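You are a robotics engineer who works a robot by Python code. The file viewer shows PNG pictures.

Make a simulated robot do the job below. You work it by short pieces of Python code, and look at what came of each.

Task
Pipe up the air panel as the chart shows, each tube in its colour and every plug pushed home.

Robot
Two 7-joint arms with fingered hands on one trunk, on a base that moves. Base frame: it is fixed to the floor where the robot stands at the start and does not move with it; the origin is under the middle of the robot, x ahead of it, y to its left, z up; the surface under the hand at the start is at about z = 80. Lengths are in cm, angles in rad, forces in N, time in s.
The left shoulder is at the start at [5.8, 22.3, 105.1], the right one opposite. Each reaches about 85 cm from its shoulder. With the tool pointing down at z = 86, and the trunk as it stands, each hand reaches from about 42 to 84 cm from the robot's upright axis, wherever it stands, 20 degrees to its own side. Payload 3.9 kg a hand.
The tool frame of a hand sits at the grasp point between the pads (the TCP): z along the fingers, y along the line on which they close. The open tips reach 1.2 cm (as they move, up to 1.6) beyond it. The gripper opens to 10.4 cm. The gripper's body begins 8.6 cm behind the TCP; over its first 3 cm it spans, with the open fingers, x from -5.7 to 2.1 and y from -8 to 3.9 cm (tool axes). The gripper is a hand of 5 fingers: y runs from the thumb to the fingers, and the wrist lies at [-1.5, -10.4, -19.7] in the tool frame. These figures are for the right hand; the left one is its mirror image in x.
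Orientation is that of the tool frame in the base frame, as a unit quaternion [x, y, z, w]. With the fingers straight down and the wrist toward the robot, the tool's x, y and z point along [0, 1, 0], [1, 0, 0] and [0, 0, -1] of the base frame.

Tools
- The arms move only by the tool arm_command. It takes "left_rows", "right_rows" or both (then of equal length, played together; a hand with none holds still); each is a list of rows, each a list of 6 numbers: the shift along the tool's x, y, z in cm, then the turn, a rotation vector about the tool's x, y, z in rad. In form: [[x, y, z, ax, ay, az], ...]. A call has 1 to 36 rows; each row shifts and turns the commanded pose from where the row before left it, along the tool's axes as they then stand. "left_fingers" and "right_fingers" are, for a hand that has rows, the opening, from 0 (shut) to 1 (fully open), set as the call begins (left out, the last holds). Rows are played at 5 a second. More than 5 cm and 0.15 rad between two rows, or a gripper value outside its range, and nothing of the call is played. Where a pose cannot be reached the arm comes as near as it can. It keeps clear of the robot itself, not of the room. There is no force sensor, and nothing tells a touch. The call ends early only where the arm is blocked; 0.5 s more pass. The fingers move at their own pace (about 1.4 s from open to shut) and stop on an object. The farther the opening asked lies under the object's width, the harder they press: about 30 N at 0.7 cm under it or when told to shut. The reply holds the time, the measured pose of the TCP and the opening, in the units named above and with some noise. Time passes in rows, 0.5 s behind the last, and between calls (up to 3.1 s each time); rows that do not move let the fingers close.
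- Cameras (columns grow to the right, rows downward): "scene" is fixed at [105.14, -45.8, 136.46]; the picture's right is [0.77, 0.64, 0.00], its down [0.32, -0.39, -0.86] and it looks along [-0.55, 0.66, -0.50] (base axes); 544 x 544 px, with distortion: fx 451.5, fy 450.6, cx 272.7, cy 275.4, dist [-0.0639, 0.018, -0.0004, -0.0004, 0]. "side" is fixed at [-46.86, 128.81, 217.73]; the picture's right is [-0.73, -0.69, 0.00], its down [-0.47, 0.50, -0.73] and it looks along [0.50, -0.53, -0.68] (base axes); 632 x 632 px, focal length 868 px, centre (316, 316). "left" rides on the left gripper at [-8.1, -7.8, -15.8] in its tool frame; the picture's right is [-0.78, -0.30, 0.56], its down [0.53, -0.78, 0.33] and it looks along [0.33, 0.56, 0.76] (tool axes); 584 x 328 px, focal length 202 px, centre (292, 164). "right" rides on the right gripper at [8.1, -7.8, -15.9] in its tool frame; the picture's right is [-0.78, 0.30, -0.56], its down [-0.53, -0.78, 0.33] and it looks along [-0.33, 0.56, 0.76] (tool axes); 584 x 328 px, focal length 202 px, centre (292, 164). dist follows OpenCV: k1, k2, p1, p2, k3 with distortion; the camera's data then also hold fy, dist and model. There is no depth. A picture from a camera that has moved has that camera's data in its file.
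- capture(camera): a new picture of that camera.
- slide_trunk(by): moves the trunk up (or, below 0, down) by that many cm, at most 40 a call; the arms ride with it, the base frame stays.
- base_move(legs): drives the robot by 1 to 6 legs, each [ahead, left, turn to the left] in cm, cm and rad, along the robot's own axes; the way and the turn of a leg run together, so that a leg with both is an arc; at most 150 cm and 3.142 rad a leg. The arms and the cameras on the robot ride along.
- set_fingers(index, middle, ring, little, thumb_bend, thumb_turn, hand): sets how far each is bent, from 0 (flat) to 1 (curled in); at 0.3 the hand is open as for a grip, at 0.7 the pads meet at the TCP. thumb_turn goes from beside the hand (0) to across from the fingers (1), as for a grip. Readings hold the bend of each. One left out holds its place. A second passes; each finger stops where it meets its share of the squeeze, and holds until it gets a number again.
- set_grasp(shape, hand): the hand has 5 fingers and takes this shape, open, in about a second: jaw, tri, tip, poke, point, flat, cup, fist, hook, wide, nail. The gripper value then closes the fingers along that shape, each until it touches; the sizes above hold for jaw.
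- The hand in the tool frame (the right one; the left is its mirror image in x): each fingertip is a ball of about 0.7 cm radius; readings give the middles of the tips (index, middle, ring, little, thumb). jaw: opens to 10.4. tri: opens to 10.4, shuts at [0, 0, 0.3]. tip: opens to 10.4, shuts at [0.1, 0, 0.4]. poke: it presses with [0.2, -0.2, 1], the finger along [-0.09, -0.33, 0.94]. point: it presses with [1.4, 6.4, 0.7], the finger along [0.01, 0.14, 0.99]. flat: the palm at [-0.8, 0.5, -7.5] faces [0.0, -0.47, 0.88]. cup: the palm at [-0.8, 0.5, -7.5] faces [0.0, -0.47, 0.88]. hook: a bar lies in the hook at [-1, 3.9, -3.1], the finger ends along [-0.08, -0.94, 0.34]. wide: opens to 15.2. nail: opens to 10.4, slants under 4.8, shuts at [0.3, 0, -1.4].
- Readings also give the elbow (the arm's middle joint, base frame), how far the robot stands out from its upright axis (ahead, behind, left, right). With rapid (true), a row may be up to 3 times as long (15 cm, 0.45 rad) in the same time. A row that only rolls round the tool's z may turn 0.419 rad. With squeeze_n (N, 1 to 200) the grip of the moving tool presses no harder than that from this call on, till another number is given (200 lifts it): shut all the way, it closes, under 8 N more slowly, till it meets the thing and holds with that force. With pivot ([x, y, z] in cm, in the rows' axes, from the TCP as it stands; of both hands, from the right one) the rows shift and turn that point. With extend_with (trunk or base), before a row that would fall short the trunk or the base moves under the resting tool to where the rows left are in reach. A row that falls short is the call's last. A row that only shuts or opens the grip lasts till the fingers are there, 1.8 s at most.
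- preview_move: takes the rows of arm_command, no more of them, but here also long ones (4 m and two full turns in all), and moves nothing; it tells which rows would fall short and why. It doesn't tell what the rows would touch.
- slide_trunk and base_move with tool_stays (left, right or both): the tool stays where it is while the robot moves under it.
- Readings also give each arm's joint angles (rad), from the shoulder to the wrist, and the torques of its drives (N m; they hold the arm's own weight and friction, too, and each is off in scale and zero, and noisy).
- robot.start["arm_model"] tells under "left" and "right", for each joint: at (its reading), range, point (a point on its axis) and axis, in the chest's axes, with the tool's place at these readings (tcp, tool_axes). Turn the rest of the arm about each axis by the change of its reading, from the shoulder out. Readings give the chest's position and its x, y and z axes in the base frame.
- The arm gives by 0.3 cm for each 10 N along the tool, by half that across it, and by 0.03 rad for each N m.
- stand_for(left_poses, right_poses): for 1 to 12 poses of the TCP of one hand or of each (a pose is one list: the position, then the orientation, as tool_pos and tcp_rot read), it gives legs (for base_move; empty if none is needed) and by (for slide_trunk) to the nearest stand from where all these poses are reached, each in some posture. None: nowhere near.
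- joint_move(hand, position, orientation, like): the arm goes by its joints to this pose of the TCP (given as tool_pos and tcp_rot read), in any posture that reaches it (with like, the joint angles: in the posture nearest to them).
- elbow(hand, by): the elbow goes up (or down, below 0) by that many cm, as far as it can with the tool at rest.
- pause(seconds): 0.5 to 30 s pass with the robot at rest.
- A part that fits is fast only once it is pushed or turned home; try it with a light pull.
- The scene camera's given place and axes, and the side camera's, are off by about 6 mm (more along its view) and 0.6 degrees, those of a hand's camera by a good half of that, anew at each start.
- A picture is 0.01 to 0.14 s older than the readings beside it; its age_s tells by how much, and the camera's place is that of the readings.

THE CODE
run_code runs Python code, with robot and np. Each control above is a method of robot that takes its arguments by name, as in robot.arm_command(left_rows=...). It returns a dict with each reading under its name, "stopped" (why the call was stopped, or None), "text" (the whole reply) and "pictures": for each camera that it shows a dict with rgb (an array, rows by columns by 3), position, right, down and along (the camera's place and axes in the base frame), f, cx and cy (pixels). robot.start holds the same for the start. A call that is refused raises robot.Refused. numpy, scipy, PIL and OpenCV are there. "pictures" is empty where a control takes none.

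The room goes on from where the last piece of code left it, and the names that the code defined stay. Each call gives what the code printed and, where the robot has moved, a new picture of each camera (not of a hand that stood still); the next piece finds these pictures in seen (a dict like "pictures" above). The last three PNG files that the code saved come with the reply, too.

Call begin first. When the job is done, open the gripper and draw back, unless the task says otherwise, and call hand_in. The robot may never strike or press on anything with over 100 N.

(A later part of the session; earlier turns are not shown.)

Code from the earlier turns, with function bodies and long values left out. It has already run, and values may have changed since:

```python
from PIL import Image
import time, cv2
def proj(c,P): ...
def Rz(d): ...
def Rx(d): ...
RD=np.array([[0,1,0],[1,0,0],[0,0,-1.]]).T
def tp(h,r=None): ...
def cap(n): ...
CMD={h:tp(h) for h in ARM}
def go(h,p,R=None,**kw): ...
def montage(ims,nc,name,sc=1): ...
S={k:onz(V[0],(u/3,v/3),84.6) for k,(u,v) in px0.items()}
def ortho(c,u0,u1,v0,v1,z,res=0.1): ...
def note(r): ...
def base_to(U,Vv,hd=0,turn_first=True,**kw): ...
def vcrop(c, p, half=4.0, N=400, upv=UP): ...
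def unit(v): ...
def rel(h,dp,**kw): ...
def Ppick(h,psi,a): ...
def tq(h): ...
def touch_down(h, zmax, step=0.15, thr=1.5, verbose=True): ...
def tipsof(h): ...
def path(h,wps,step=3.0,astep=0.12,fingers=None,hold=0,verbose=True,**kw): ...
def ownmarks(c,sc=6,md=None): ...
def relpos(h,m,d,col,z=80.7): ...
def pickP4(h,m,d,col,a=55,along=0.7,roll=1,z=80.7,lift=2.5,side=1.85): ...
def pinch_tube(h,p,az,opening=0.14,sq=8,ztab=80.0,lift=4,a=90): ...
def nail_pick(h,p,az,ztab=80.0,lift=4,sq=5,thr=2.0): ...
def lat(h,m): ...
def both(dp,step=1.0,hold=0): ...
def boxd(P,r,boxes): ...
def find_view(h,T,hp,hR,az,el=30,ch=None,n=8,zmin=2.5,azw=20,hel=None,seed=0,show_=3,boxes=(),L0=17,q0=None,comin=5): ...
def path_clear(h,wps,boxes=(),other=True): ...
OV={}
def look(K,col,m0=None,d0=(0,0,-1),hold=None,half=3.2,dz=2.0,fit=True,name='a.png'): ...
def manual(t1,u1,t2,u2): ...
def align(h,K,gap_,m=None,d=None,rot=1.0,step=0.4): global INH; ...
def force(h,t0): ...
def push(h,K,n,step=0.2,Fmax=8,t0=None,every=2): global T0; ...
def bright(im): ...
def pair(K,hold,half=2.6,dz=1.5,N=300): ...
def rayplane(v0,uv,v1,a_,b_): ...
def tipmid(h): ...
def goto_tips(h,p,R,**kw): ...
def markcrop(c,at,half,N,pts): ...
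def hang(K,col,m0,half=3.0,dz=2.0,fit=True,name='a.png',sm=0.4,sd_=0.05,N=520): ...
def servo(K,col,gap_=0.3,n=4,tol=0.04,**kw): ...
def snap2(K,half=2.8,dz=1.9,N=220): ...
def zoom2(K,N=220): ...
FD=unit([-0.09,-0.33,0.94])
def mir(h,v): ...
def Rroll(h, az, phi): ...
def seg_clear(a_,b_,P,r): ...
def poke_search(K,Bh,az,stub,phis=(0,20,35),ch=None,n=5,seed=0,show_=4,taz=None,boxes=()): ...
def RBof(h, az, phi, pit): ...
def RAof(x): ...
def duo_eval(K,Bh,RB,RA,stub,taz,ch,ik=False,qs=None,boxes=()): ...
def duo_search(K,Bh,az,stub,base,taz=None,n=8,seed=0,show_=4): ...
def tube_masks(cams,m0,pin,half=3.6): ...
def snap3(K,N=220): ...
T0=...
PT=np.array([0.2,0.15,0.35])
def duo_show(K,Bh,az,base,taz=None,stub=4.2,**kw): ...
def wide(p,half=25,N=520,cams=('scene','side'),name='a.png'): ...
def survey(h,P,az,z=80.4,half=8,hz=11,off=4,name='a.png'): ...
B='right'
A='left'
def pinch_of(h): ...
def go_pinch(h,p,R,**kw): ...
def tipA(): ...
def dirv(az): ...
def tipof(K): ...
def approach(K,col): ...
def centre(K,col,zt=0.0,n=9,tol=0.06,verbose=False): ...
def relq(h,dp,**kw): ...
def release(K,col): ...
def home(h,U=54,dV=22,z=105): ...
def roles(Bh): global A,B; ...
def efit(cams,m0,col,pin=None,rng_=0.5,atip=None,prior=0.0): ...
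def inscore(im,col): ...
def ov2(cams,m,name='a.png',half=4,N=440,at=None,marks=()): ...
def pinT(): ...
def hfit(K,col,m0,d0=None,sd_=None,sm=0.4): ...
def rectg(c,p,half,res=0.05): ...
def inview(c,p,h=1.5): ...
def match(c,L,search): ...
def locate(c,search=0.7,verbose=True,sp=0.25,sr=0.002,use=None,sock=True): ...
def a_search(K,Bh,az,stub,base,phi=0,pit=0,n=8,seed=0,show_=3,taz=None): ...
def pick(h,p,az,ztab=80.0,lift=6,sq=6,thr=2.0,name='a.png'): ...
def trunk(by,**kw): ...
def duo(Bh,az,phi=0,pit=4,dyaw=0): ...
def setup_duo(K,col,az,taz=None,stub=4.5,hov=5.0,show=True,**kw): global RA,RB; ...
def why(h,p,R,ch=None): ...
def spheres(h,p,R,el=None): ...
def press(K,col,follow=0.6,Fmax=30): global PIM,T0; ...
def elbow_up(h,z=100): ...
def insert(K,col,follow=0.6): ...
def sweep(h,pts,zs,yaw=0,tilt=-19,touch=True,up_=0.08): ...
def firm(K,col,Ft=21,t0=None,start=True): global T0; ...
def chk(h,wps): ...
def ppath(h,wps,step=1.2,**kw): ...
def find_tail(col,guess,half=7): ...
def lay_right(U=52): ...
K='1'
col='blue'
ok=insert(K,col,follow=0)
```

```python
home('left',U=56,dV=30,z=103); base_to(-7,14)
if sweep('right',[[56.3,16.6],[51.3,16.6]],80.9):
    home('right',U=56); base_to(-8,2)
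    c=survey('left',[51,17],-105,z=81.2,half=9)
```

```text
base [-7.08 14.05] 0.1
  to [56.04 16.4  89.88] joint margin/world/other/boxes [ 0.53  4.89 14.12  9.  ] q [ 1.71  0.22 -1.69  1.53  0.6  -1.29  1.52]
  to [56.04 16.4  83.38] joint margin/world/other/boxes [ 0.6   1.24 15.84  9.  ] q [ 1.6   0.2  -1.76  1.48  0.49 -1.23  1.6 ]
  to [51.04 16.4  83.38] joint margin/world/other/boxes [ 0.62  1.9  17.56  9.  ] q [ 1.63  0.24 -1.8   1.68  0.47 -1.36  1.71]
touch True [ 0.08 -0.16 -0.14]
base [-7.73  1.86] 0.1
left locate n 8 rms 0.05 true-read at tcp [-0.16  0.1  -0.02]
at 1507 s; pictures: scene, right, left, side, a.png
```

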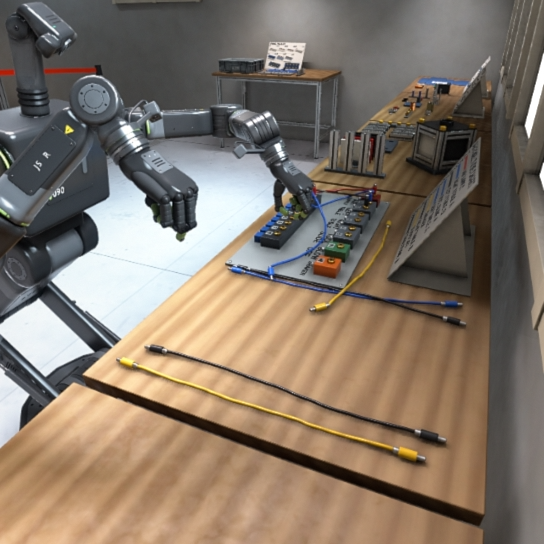

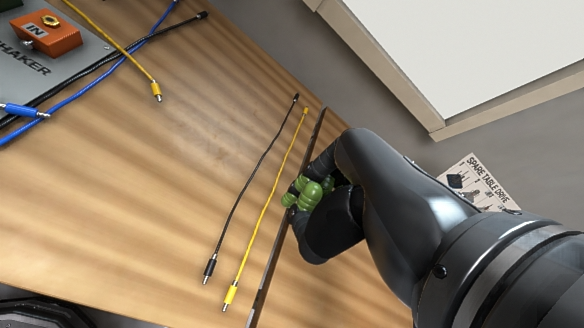

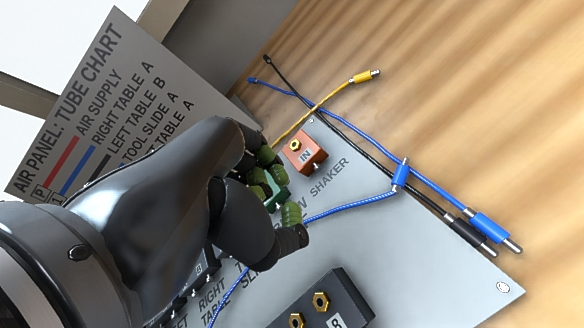

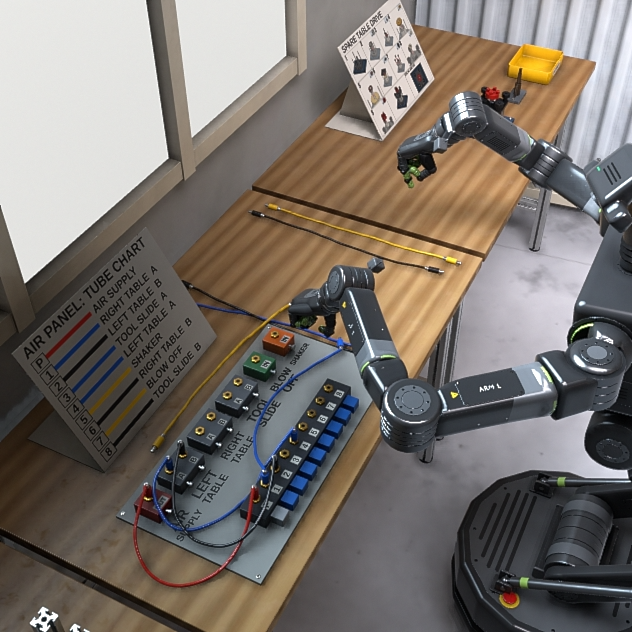

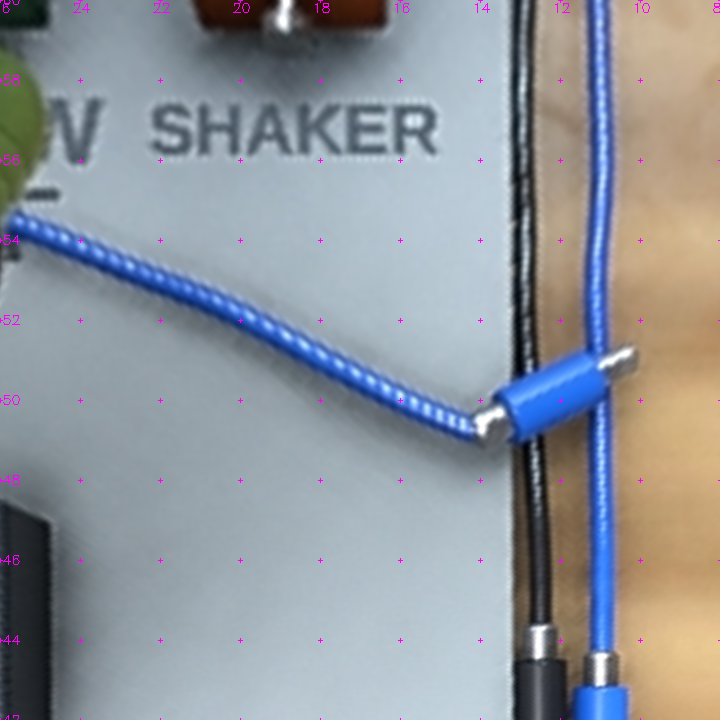

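```python
K='RA'
duo_show('RA','left',-80,[-1,48,0],stub=4.6,pit=0)
if pick(B,[51.2,18.2],-118,ztab=80.9,name='b.png'):
    ppath(B,[([54,24,104],Ppick(B,-110,90))])
    base_to(-5,20); ppath(B,[([58,48,109],RBof(B,-105,8,0))]); print(pinch_of(B))
    base_to(-3,28); ppath(B,[([61,54,101],RBof(B,-90,0,0))])
    base_to(-1,48,tool_stays='left')
    setup_duo(K,col,-80,taz=-88,stub=4.5,pit=0)
```

```text
RA -80 [-1, 48, 0] {'mA': 0.6, 'mB': 0.7, 'ez': 99.0, 'tilt': 16.2, 'co': 1.9, 'cw': 1.4, 'vb': 1.3, 'va': 5.3, 'daz': 23.2, 'elA': 35.8, 'elB': 64.6, 'J': 14.4} [ 1.34  0.3  -1.09  0.83  2.26 -1.   -1.2 ] [ 1.74  0.33 -1.69  1.38  1.01 -1.28  1.34]
touch True [ 0.08 -0.05  0.02]
base [-5.19 21.03] 0.2
[ 58.  48. 109.]
base [-2.96 27.74] -0.2
base [-0.62 48.37] -0.1
  to [ 64.57  40.07 100.52] joint margin/world/other/boxes [ 0.64 14.94  6.33  9.  ] q [ 1.47  0.38 -0.87  0.78  2.13 -1.28 -1.06]
  to [63.7  44.99 95.52] joint margin/world/other/boxes [0.68 9.94 5.36 9.  ] q [ 1.4   0.36 -0.98  0.87  2.18 -1.11 -1.09]
fit-prior [0.39 0.06 0.25] tip [0.44 0.33 5.19] score 0.57 hinge-pinch [ 0.64 -4.44  0.57] n [20, 17]
at 1541 s; pictures: scene, right, left, side, b.png, a.png
```

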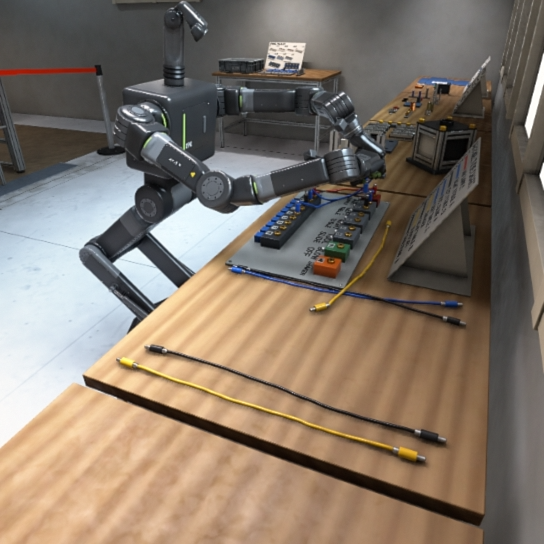

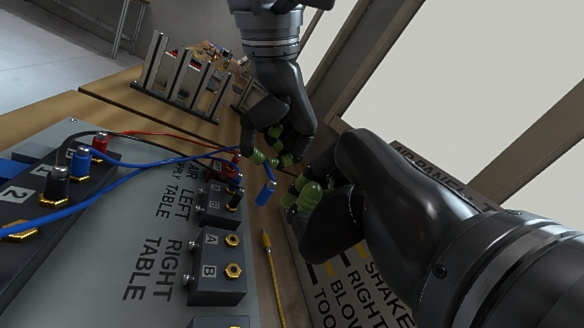

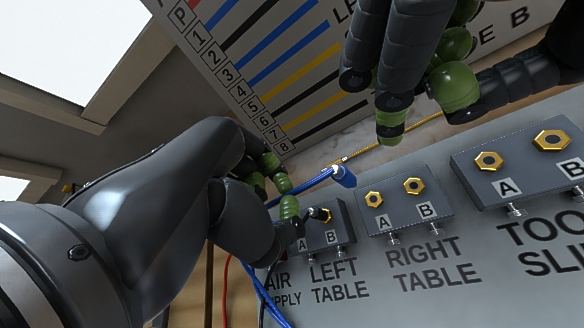

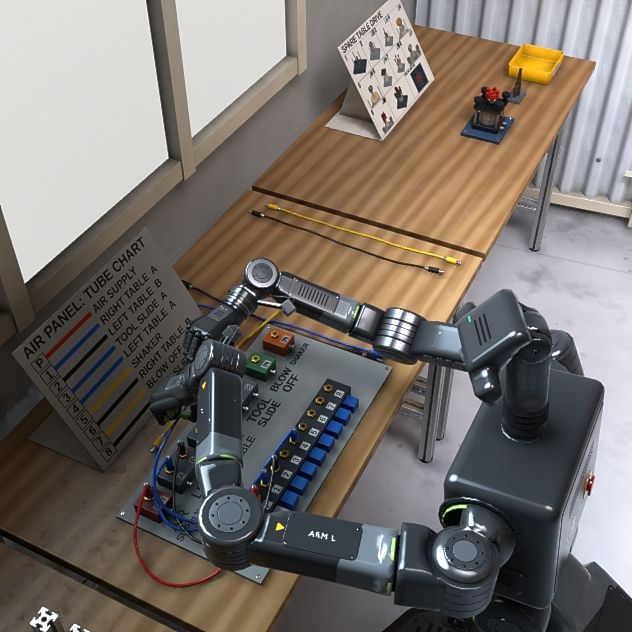

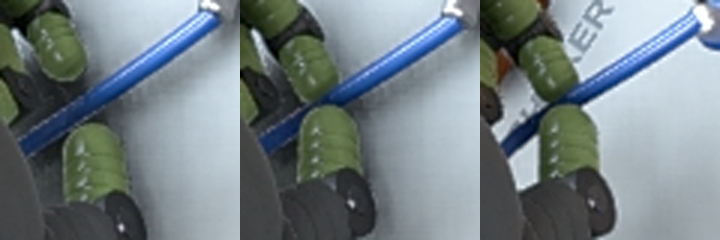

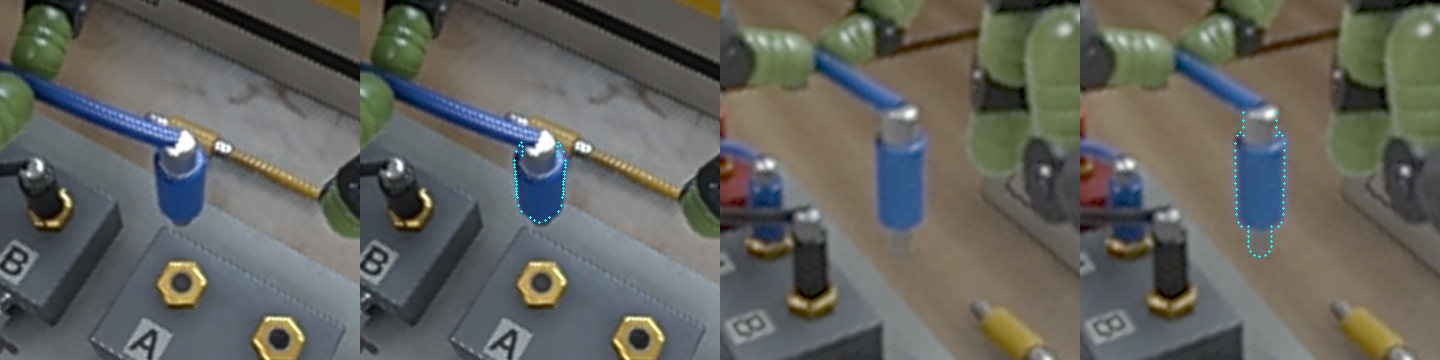

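```python
ok=insert(K,col,follow=0); print(ok)
```

```text
elbow [ 33.37  15.18 101.11] [-0.06 -0.1   0.3 ]
hover tip [ 0.04 -0.08  0.92] A [0.07 0.23 6.84]
centred [-0.02 -0.05 -0.05] after 6
start tip [-0.1  -0.07  0.03] A [0.12 0.04 5.66]
F,tip z,A z: [(0.3, -0.21, 5.51), (1.9, -0.33, 5.3), (3.6, -0.53, 5.07), (7.0, -0.47, 4.98), (-0.3, -0.65, 4.37), (0.1, -0.73, 4.44), (-0.9, -0.85, 3.97), (1.5, -0.71, 3.77), (6.6, -0.71, 3.84), (10.5, -0.73, 3.94), (13.5, -0.67, 3.89), (16.0, -0.69, 3.87), (19.2, -0.83, 3.9), (20.3, -0.83, 3.9), (22.8, -0.93, 3.64), (25.7, -0.95, 3.77), (28.0, -0.99, 3.7), (30.9, -0.97, 3.53)]
snap seen False free tip [ 0.08  0.12 -0.97]
False
at 1572 s; pictures: scene, right, left, side, a.png
```

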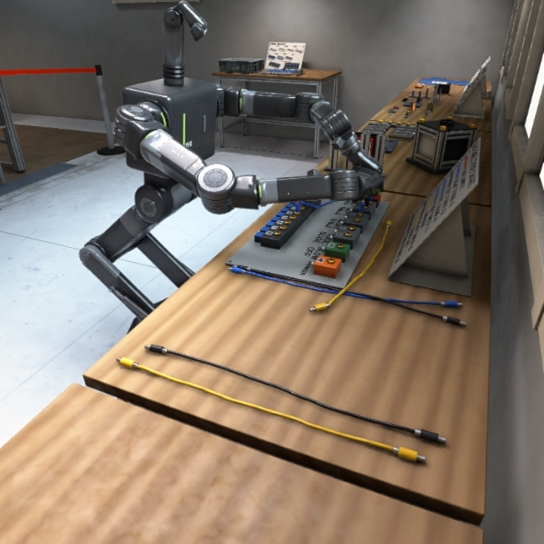

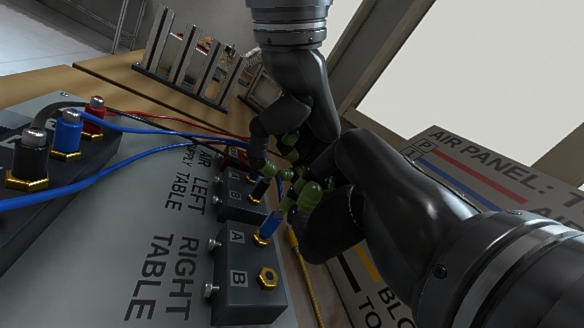

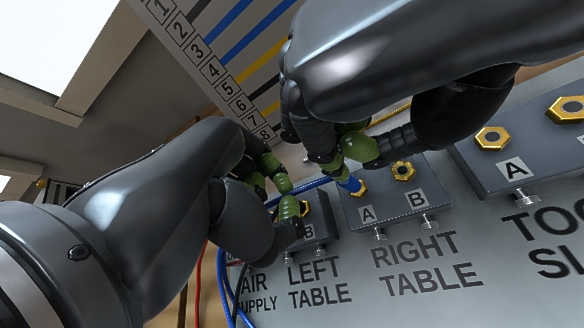

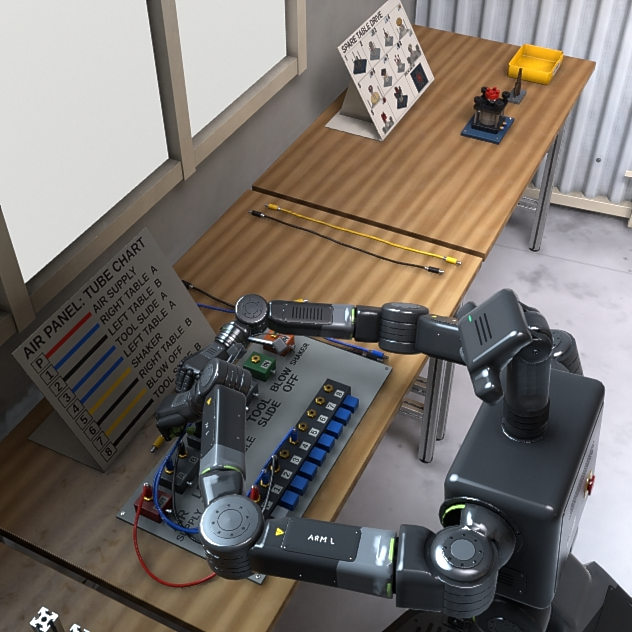

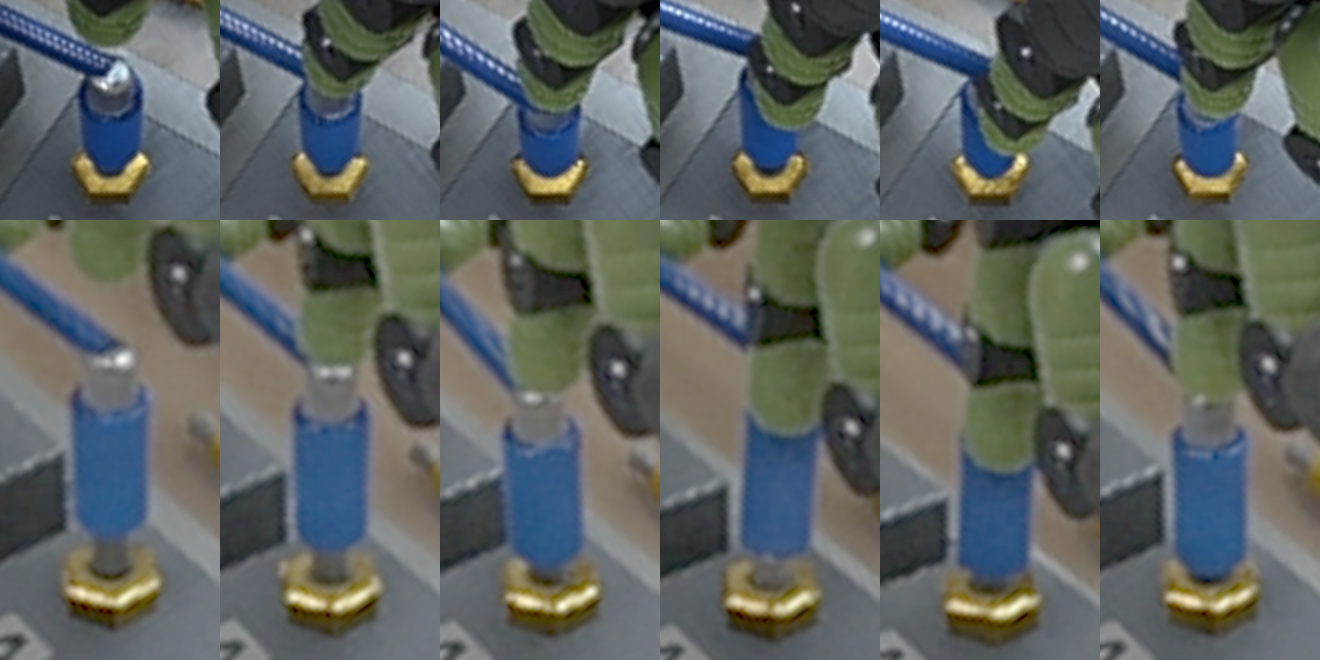

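```python
print(CMD[A][0]-tp(A)[0],tipsof(A)[0])
relq(A,[0,0,2.5]); note(robot.pause(seconds=0.5)); hfit(K,col,OV['m'],sm=0.6); print(tipof(K),'A',tipA()-S[K],tipsof(A)[0],CMD[A][0]-tp(A)[0])
ov2(OV['cams'],OV['m'],N=380,at=S[K]+[0,0,3.2],half=4.2,marks=[tipA(),S[K]])
```

```text
[-0.01 -0.11 -0.19] [ 0.36 -0.52  0.1 ]
[ 0.1   0.1  -1.07] A [0.15 0.59 7.25] [0.26 0.09 0.29] [-0.1  -0.18 -0.1 ]
at 1574 s; pictures: scene, right, side, a.png
```

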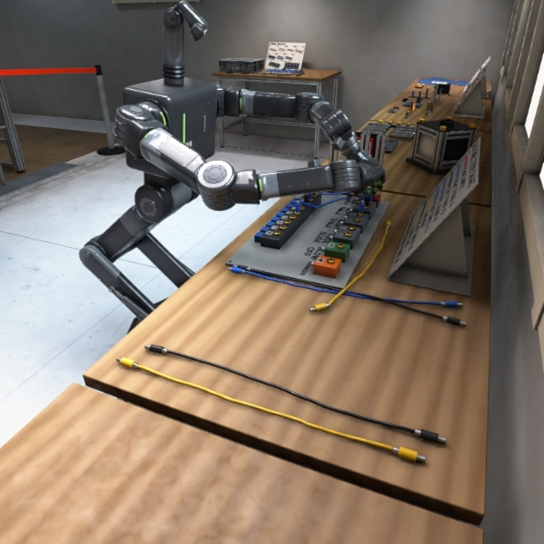

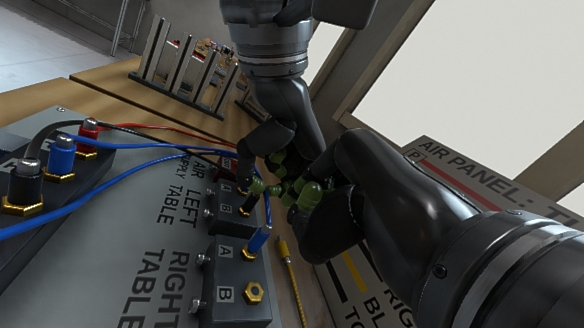

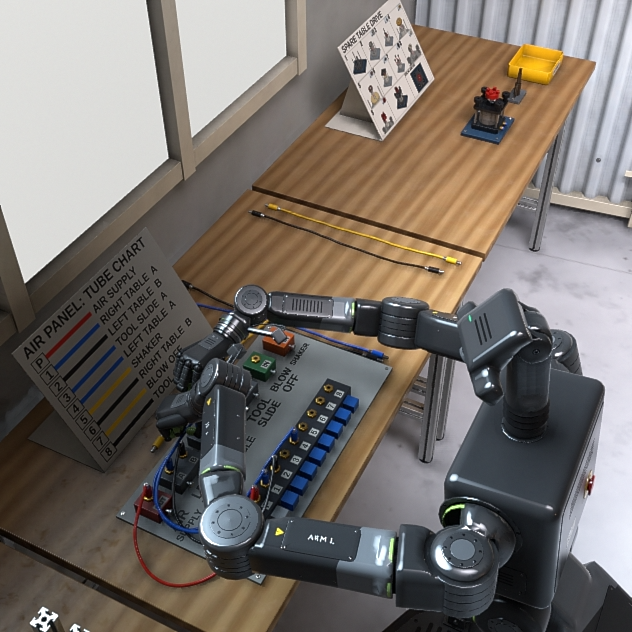

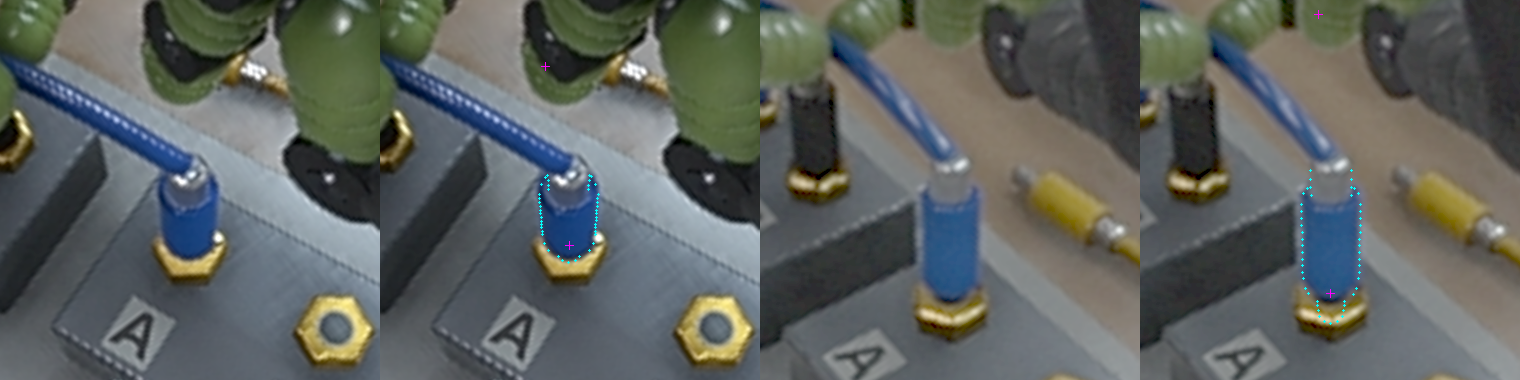

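```python
def gscore(im):
    R_,G_,B_=im[...,0],im[...,1],im[...,2]; return (np.clip(((G_-R_)/(G_+10)+0.0)/0.07,0,1)*np.clip(((G_-B_)/(G_+10)-0.12)/0.12,0,1)).astype(np.float32)
def ftip(r0=0.62,show=False):
    c=OV['cams'][1]; p,R=c['tool_true']; t0=p+R@mir(A,PT); fd=R@mir(A,FD); data=[]; N=100; half=2.0; px=N/2/half
    for c in OV['cams']:
        v=vcrop(c,t0,half,N); G=cv2.GaussianBlur(gscore(v['rgb'].astype(np.float32)),(0,0),1.0); u=proj(v,t0+0.3*fd)[0]-N/2; a0=np.arctan2(u[1],u[0]); an=a0+np.radians(np.linspace(-95,95,17)); n2=np.c_[np.cos(an),np.sin(an)]
        J=np.array([(proj(v,t0+0.1*e)[0]-N/2)*10 for e in np.eye(3)]); data.append((G,n2,J,v))
    g=np.linspace(-0.5,0.5,21); D=np.stack(np.meshgrid(g,g,g),-1).reshape(-1,3); D=D[np.abs(D@fd)<0.26]; tot=np.zeros(len(D))
    for G,n2,J,v in data:
        ctr=N/2-0.5+D@J; f=lambda r:cv2.remap(G,*[(ctr[:,None,i]+n2[None,:,i]*r*px).astype(np.float32) for i in (0,1)],cv2.INTER_LINEAR)
        tot+=(f(r0-0.08)-f(r0+0.08)+0.5*(f(r0-0.2)-f(r0+0.2))).mean(1)
    tot-=0.5*(D**2).sum(1)+3*(D@fd)**2; d=D[tot.argmax()]
    if show:
        ims=[]
        for G,n2,J,v in data:
            im=cv2.resize(bright(v['rgb']),None,fx=3,fy=3,interpolation=cv2.INTER_CUBIC); u=proj(v,t0+d)[0]*3; cv2.circle(im,(int(u[0]),int(u[1])),int(r0*px*3),(255,0,255),1); ims+=[im,np.dstack([cv2.resize((G*255).astype(np.uint8),None,fx=3,fy=3)]*3)]
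        montage(ims,4,'a.png')
    return mir(A,R.T@(t0+d-p)),tot.max()
print(ftip(show=True))
```

```text
(array([ 0.05, -0.02,  0.21]), np.float64(2.2752196560350404))
at 1574 s; pictures: a.png
```

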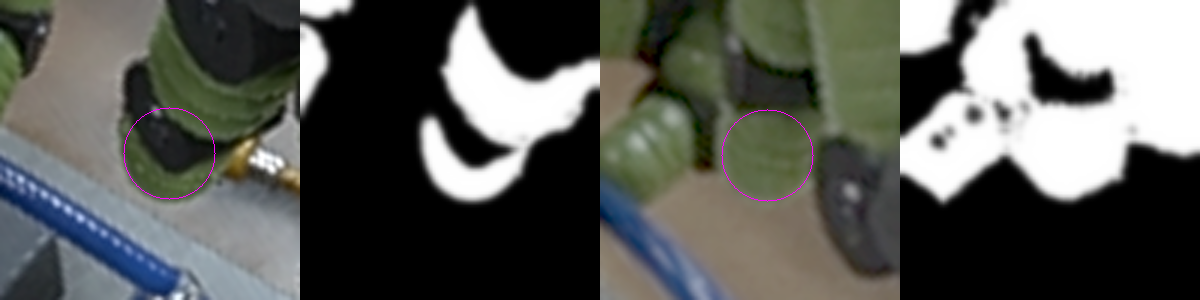

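```python
FOFF=np.zeros(3)
def tipA():
    c=OV['cams'][1]; p,R=c['tool_true']; return p+R@mir(A,PT)+FOFF
def aim():
    global FOFF
    pv,s_=ftip(r0=0.65); R=OV['cams'][1]['tool_true'][1]; o=R@mir(A,pv-PT); FOFF=np.r_[o[:2],0] if s_>1.2 else np.zeros(3); print('finger offset',o,'score',round(float(s_),1))
def unload(K,col,z=7.0):
    p=CMD[A][0]+CMD[A][1]@mir(A,PT); relq(A,[0,0,S[K][2]+z-p[2]]); hfit(K,col,OV['m'],sm=0.6)
def press(K,col,follow=0.6,Fmax=28):
    global T0,PIM
    z0=min(tipof(K)[2],0.0); PIM=[snap3(K)]; aim(); relq(A,S[K]+[0,0,6.0+z0]-tipA()); hfit(K,col,OV['m'])
    relq(A,np.r_[(S[K]-tipA())[:2]*0.6,-0.3]); hfit(K,col,OV['m']); T0=tq(A); ok=False; fol=False; log=[]; zprev=z0; Fp=0; ap=9
    ea=(tipA()-S[K])[:2]; print('start tip',tipof(K),'A',tipA()-S[K])
    if np.hypot(*tipof(K)[:2])>0.2 and z0>-0.4: print('tip moved off'); unload(K,col); return False
    for i in range(18):
        dxy=-0.5*ea if (i<2 or (Fp<6 and np.hypot(*ea)>0.15)) else np.zeros(2)
        if not relq(A,np.r_[dxy,-0.25]): break
        F=force(A,T0); m0=OV['m']+[0,0,-0.1]
        if i>2: m0[:2]=0.5*(m0[:2]+S[K][:2])
        hfit(K,col,m0); t=tipof(K); ta=tipA()-S[K]; ea=ta[:2]; log.append((round(float(F),1),round(float(t[2]),2),round(float(ta[2]),2)))
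        if i in (1,3,6): PIM.append(snap3(K))
        if (np.hypot(*t[:2])>0.36 and t[2]>-0.5) or (F>8 and ta[2]>5.15) or np.hypot(*ea)>0.6: print('abort',t,ta); break
        if F<0.4*Fp-0.5 and Fp>3: print('slipped',t,ta); break
        if ta[2]<5.0 and not fol and follow: fol=True; relq(B,[0,0,-follow])
        if Fp>7 and ta[2]<4.45 and ta[2]<ap-0.15 and (F<Fp-0.3 or (t[2]<-1.2 and t[2]<zprev-0.17)): ok=True; break
        if F>Fmax: break
        zprev=t[2]; Fp=F; ap=ta[2]
    print('F,tip z,A z:',log)
    if ok and F<18: firm(K,col,Ft=19,start=False)
    PIM.append(snap3(K)); unload(K,col); print('snap seen',ok,'free tip',tipof(K)); PIM.append(snap3(K)); montage(PIM,len(PIM),'a.png')
    return ok and tipof(K)[2]<-1.1
relq(B,[0,0,-0.3]); hfit(K,col,OV['m'])
ok=press(K,col,follow=0); print(ok)
```

```text
finger offset [ 0.2  -0.1  -0.05] score 2.3
start tip [ 0.02 -0.02 -0.95] A [0.02 0.05 4.89]
F,tip z,A z: [(2.3, -0.91, 4.63), (4.2, -0.93, 4.63), (6.9, -0.89, 4.51), (10.1, -0.97, 4.24), (9.0, -1.27, 4.22), (12.3, -1.29, 4.06), (14.9, -1.35, 4.01), (17.2, -1.33, 4.21), (20.1, -1.33, 3.88), (24.0, -1.35, 3.88), (26.4, -1.33, 3.91), (28.0, -1.35, 3.94)]
snap seen False free tip [ 0.05  0.03 -1.31]
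False
at 1587 s; pictures: scene, right, side, a.png
```

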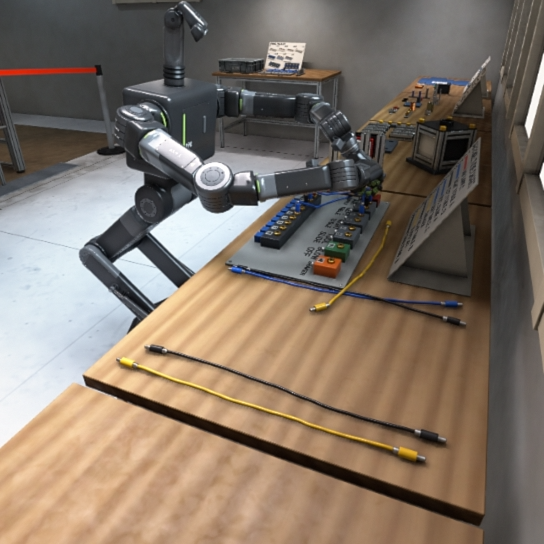

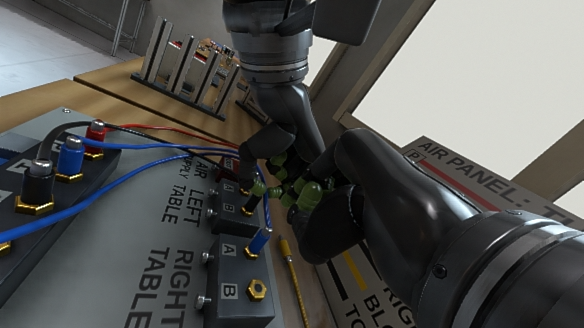

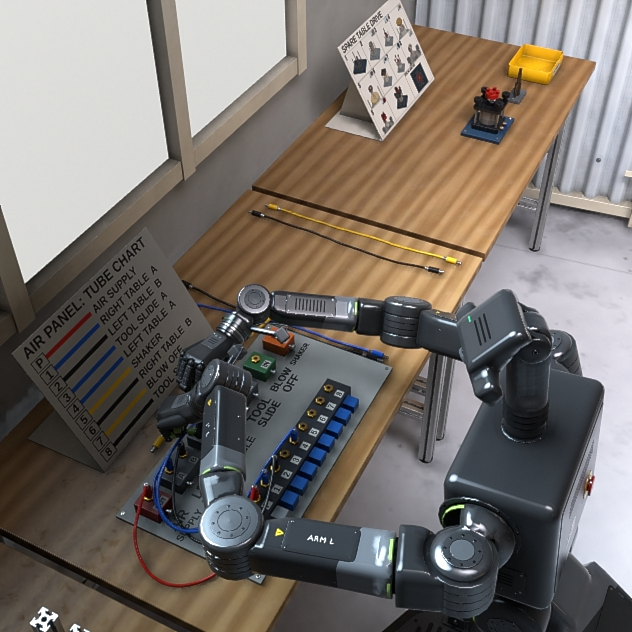

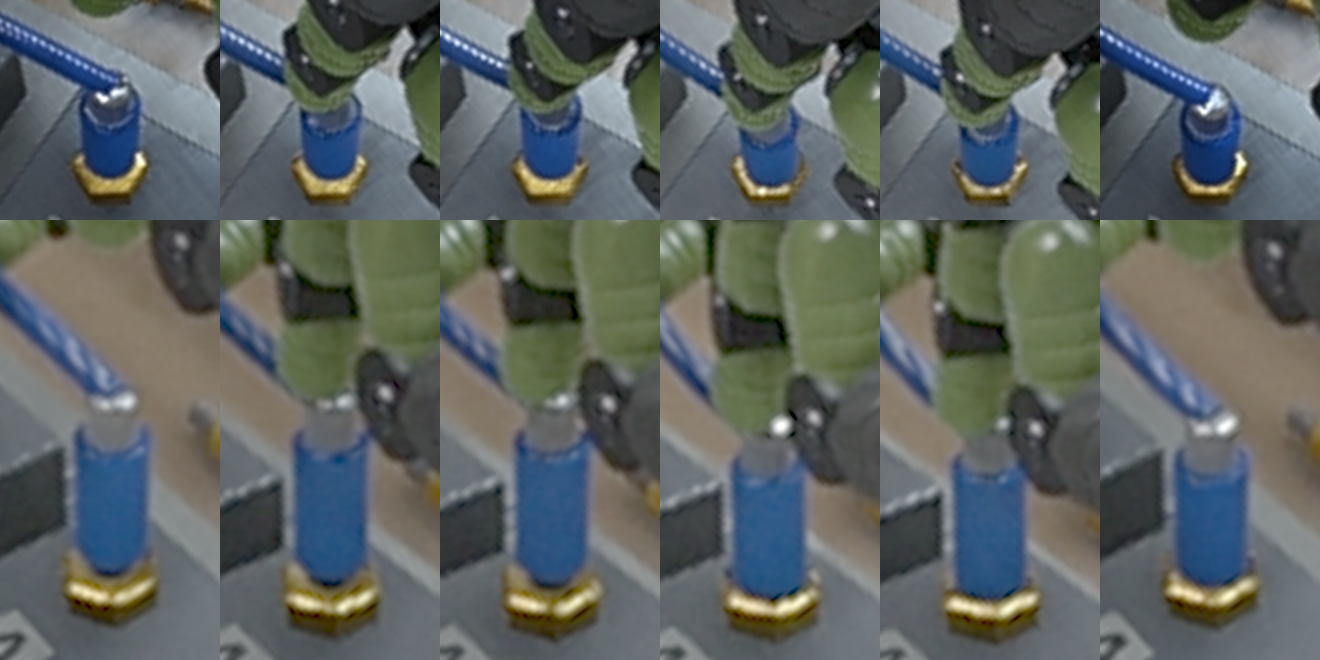

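```python
def press(K,col,follow=0.6,Fmax=28):
    global T0,PIM
    z0=min(tipof(K)[2],0.0); PIM=[snap3(K)]; aim(); relq(A,S[K]+[0,0,6.0+z0]-tipA()); hfit(K,col,OV['m']); aim()
    relq(A,np.r_[(S[K]-tipA())[:2]*0.6,-0.3]); hfit(K,col,OV['m']); T0=tq(A); ok=False; fol=False; log=[]; zprev=z0; Fp=0; deep=0
    ea=(tipA()-S[K])[:2]; print('start tip',tipof(K),'A',tipA()-S[K])
    if np.hypot(*tipof(K)[:2])>0.2 and z0>-0.4: print('tip moved off'); unload(K,col); return False
    for i in range(20):
        dxy=-0.5*ea if (i<2 or (Fp<6 and np.hypot(*ea)>0.15)) else np.zeros(2)
        if not relq(A,np.r_[dxy,-0.25]): break
        F=force(A,T0); m0=OV['m']+[0,0,-0.1]
        if i>2: m0[:2]=0.5*(m0[:2]+S[K][:2])
        hfit(K,col,m0); t=tipof(K); ta=tipA()-S[K]; ea=ta[:2]; log.append((round(float(F),1),round(float(t[2]),2),round(float(ta[2]),2)))
        if i in (1,3,6): PIM.append(snap3(K))
        if (np.hypot(*t[:2])>0.36 and t[2]>-0.5) or (F>8 and ta[2]>5.15) or np.hypot(*ea)>0.6: print('abort',t,ta); break
        if F<0.4*Fp-0.5 and Fp>3: print('slipped',t,ta); break
        if ta[2]<5.0 and not fol and follow: fol=True; relq(B,[0,0,-follow])
        deep=deep+1 if t[2]<-1.19 else 0
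        if deep>=2 and F>18: ok=True; break
        if F>Fmax: break
        zprev=t[2]; Fp=F
    print('F,tip z,A z:',log)
    PIM.append(snap3(K)); unload(K,col); print('home',ok,'free tip',tipof(K)); PIM.append(snap3(K)); montage(PIM,len(PIM),'a.png')
    return ok and tipof(K)[2]<-1.1
def insert(K,col,follow=0.6):
    global FOFF
    FOFF=np.zeros(3); elbow_up(A,101); hfit(K,col,OV['m'])
    if not approach(K,col): return False
    if not centre(K,col) and not centre(K,col,n=5): ov2(OV['cams'],OV['m'],N=360,marks=[S[K]]); return False
    return press(K,col,follow)
release(K,col); home('left',U=54); home('right',U=54)
base_to(-4,24); go('right',[54,0,101],Ppick('right',90,90),verbose=False); go('left',[52,38,103],Ppick('left',-90,90),verbose=False,hold=1)
cr=locate(cap('right')); cl=locate(cap('left'))
Image.fromarray(np.hstack([bright(ortho(cr,34,96,-4,30,80.5,res=0.07)),bright(ortho(cl,34,96,-4,30,80.5,res=0.07))])).save('a.png')
```

```text
tug: tip [-0.09  0.07 -1.23] before -1.31
base [-4.35 23.98] 0.1
right locate n 11 rms 0.05 true-read at tcp [ 0.07 -0.12  0.07]
left locate n 34 rms 0.05 true-read at tcp [-0.   -0.15 -0.01]
at 1607 s; pictures: scene, right, left, side, a.png
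```

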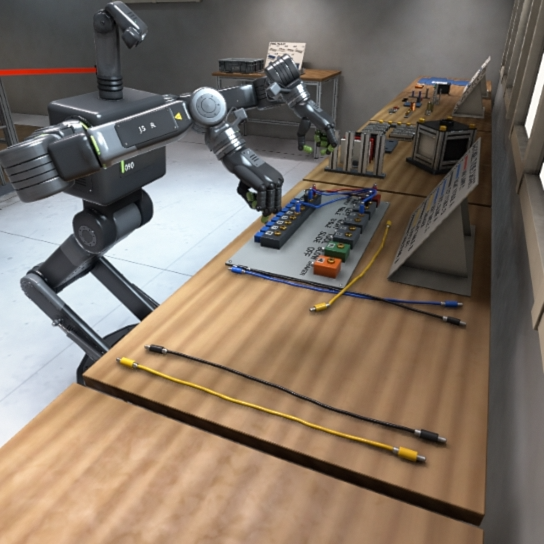

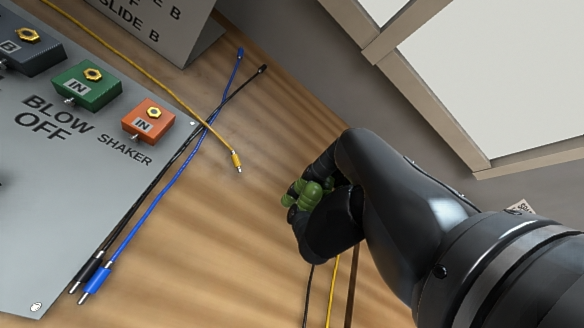

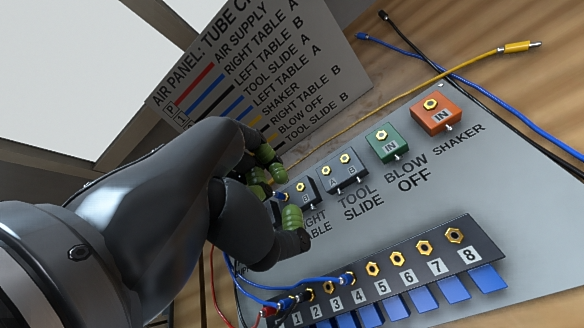

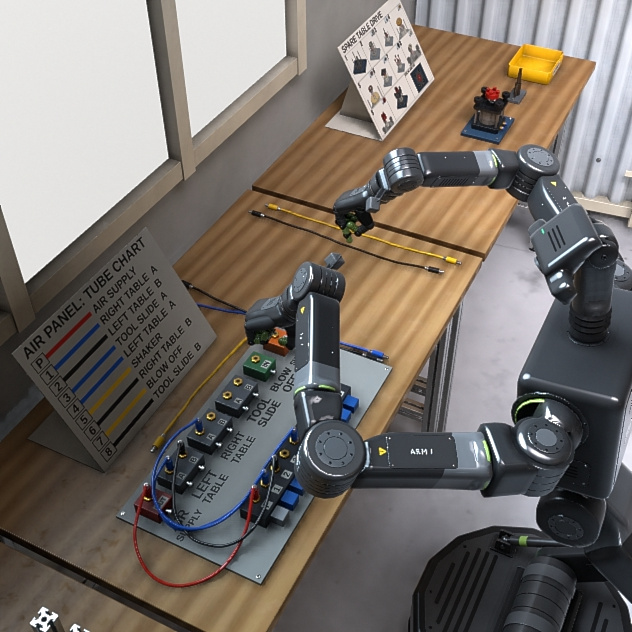

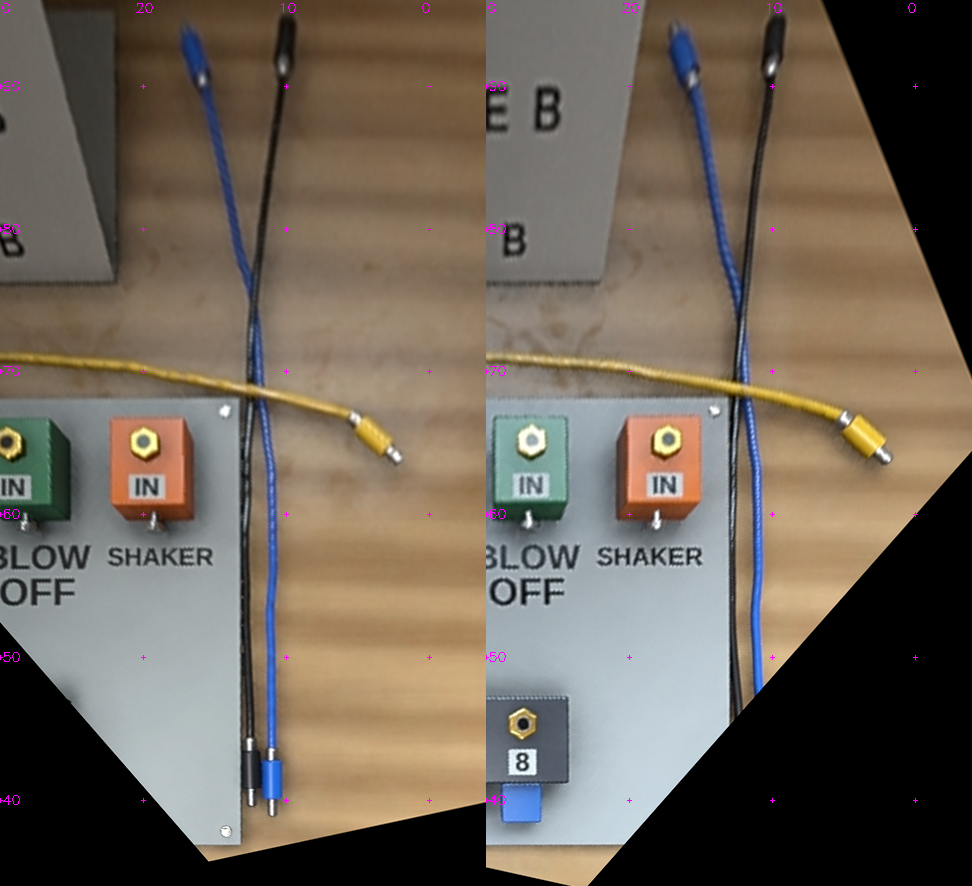

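```python
def sweep(h,pts,zs,yaw=0,tilt=-19,touch=True,up_=0.08,thr=1.5):
    pts=[np.r_[q,0][:3].astype(float) for q in pts]
    R=Rz(yaw)@RD@Rx(tilt); off=R@mir(h,PT); P0=np.r_[pts[0][:2],zs+0.7]
    wps=[(P0+[0,0,8]-off,R),(P0+[0,0,2.0]-off,R)]+[(np.r_[q[:2],zs+2.2]-off,R) for q in pts[1:]]
    if not path_clear(h,wps): print('not clear'); return False
    if not path(h,wps[:2],verbose=False): return False
    c=locate(cap(h),verbose=False); p,Rt=c['tool_true']; e=P0+[0,0,0.6]-(p+Rt@mir(h,PT)); rel(h,e,step=0.4,verbose=False)
    if touch:
        ok=touch_down(h,1.2,step=0.12,thr=thr,verbose=False); print('touch',ok,tp(h)[0]+off-P0); rel(h,[0,0,0.12+up_],verbose=False)
    else: rel(h,[0,0,-0.6],verbose=False)
    p0=CMD[h][0].copy(); path(h,[(p0+q-pts[0],R) for q in pts[1:]],step=0.8,verbose=False)
    back=unit(np.r_[(pts[-2]-pts[-1])[:2],0]); path(h,[(CMD[h][0]+back*0.5+[0,0,0.5],R),(CMD[h][0]+back*0.5+[0,0,10],R)],step=1.5,verbose=False); return True
home('left',U=54,dV=26); base_to(-10,24)
sweep('right',[[47,11.65],[47.5,4],[49,-4]],80.05,thr=2.5)
sweep('right',[[42.4,14.6],[42.4,12.5,0],[42.4,11.7,-0.7],[42.8,5,-0.7]],80.9)
go('right',[48,-2,98],Ppick('right',90,90),verbose=False,hold=1)
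Image.fromarray(bright(ortho(locate(cap('right')),34,76,-12,24,80.5,res=0.05))).save('a.png')
```

```text
base [-10.18  23.83] -0.1
  to [46.74 11.45 89.03] joint margin/world/other/boxes [ 0.52  7.66 23.29  9.  ] q [ 1.64  0.71 -1.68  2.    0.5  -1.28  1.51]
  to [46.74 11.45 83.03] joint margin/world/other/boxes [ 0.54  1.92 25.65  9.  ] q [ 1.54  0.69 -1.76  1.95  0.35 -1.22  1.6 ]
  to [47.24  3.8  82.53] joint margin/world/other/boxes [ 0.55  1.55 30.62  9.  ] q [ 1.49  0.9  -1.71  1.96  0.34 -1.06  1.49]
  to [48.74 -4.2  82.53] joint margin/world/other/boxes [ 0.59  1.55 36.59  9.  ] q [ 1.45  1.07 -1.64  1.88  0.4  -0.84  1.33]
touch True [0.06 0.33 0.06]
  to [42.14 14.4  89.88] joint margin/world/other/boxes [ 0.38  8.4  21.62  9.  ] q [ 1.71  0.64 -1.74  2.13  0.51 -1.43  1.65]
  to [42.14 14.4  83.88] joint margin/world/other/boxes [ 0.4   2.4  23.76  9.  ] q [ 1.57  0.63 -1.8   2.08  0.35 -1.39  1.7 ]
  to [42.14 12.3  83.38] joint margin/world/other/boxes [ 0.41  1.95 26.86  9.  ] q [ 1.55  0.69 -1.79  2.1   0.32 -1.35  1.68]
  to [42.14 11.5  83.38] joint margin/world/other/boxes [ 0.4   2.05 27.94  9.  ] q [ 1.54  0.72 -1.78  2.11  0.31 -1.34  1.66]
  to [42.54  4.8  83.38] joint margin/world/other/boxes [ 0.38  2.4  30.38  9.  ] q [ 1.48  0.94 -1.72  2.14  0.3  -1.19  1.55]
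touch True [ 0.01 -0.07 -0.2 ]
right locate n 10 rms 0.07 true-read at tcp [-0.02 -0.01 -0.03]
at 1640 s; pictures: scene, right, left, side, a.png
```

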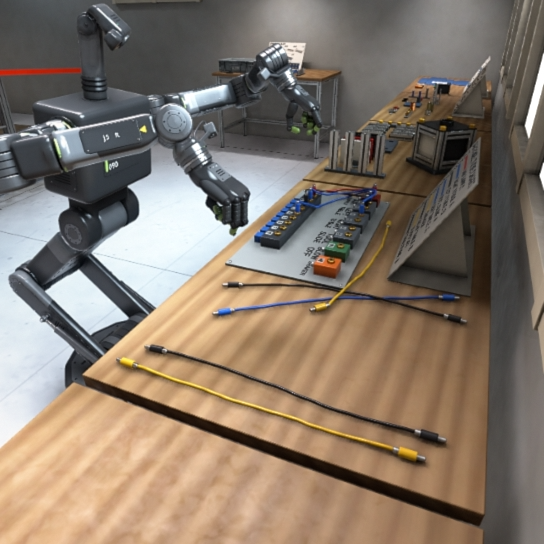

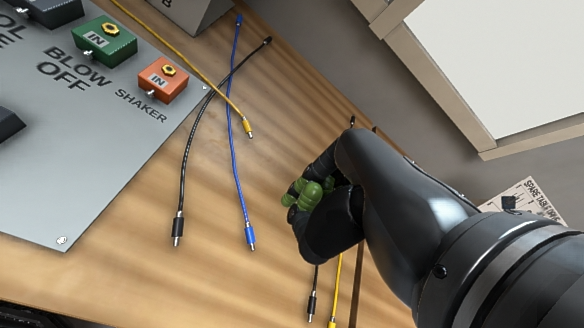

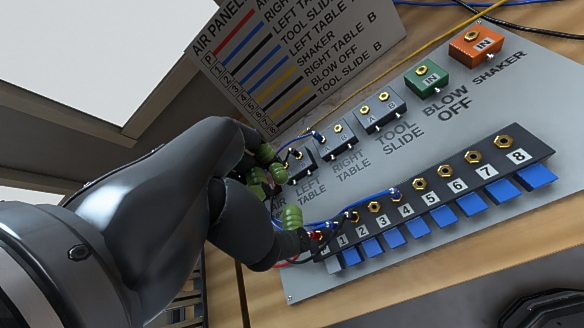

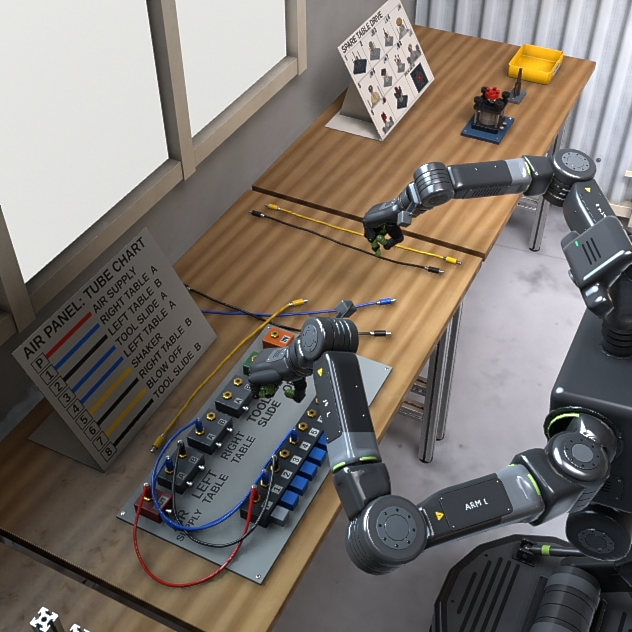

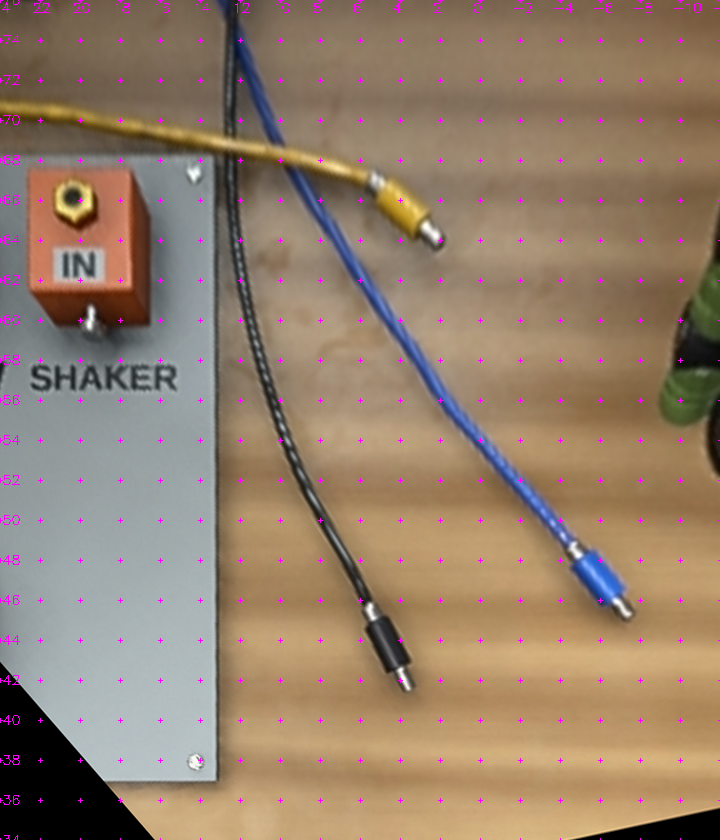

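```python
K='RB'; col='black'; roles('right'); base_to(-3,26)
wps=[([50,6,98],Ppick(B,145,90)),([49.7,7.8,92],Ppick(B,203,90)),([49.7,7.8,82],Ppick(B,203,90))]
if chk(B,wps):
    ppath(B,wps[:2],step=2.5); c=locate(cap(B)); Image.fromarray(bright(ortho(c,42,56,0,14,80.4,res=0.03))).save('a.png')
```

```text
base [-2.7  25.91] 0.1
  to [50.39  6.03 97.2 ] joint margin/world/other/boxes [ 0.77 16.91 30.82  9.  ] q [ 1.77  0.94 -1.41  1.67  1.78 -1.16 -0.23]
  to [49.88  8.15 91.2 ] joint margin/world/other/boxes [ 0.48 11.57 35.53  9.  ] q [ 1.71  0.67 -1.52  1.23  2.2  -1.53 -1.4 ]
  to [49.88  8.15 81.2 ] joint margin/world/other/boxes [ 0.55  1.85 38.33  9.  ] q [ 1.55  0.65 -1.57  1.2   2.14 -1.39 -1.52]
right locate n 13 rms 0.07 true-read at tcp [ 0.   -0.14  0.22]
at 1651 s; pictures: scene, right, left, side, a.png
```

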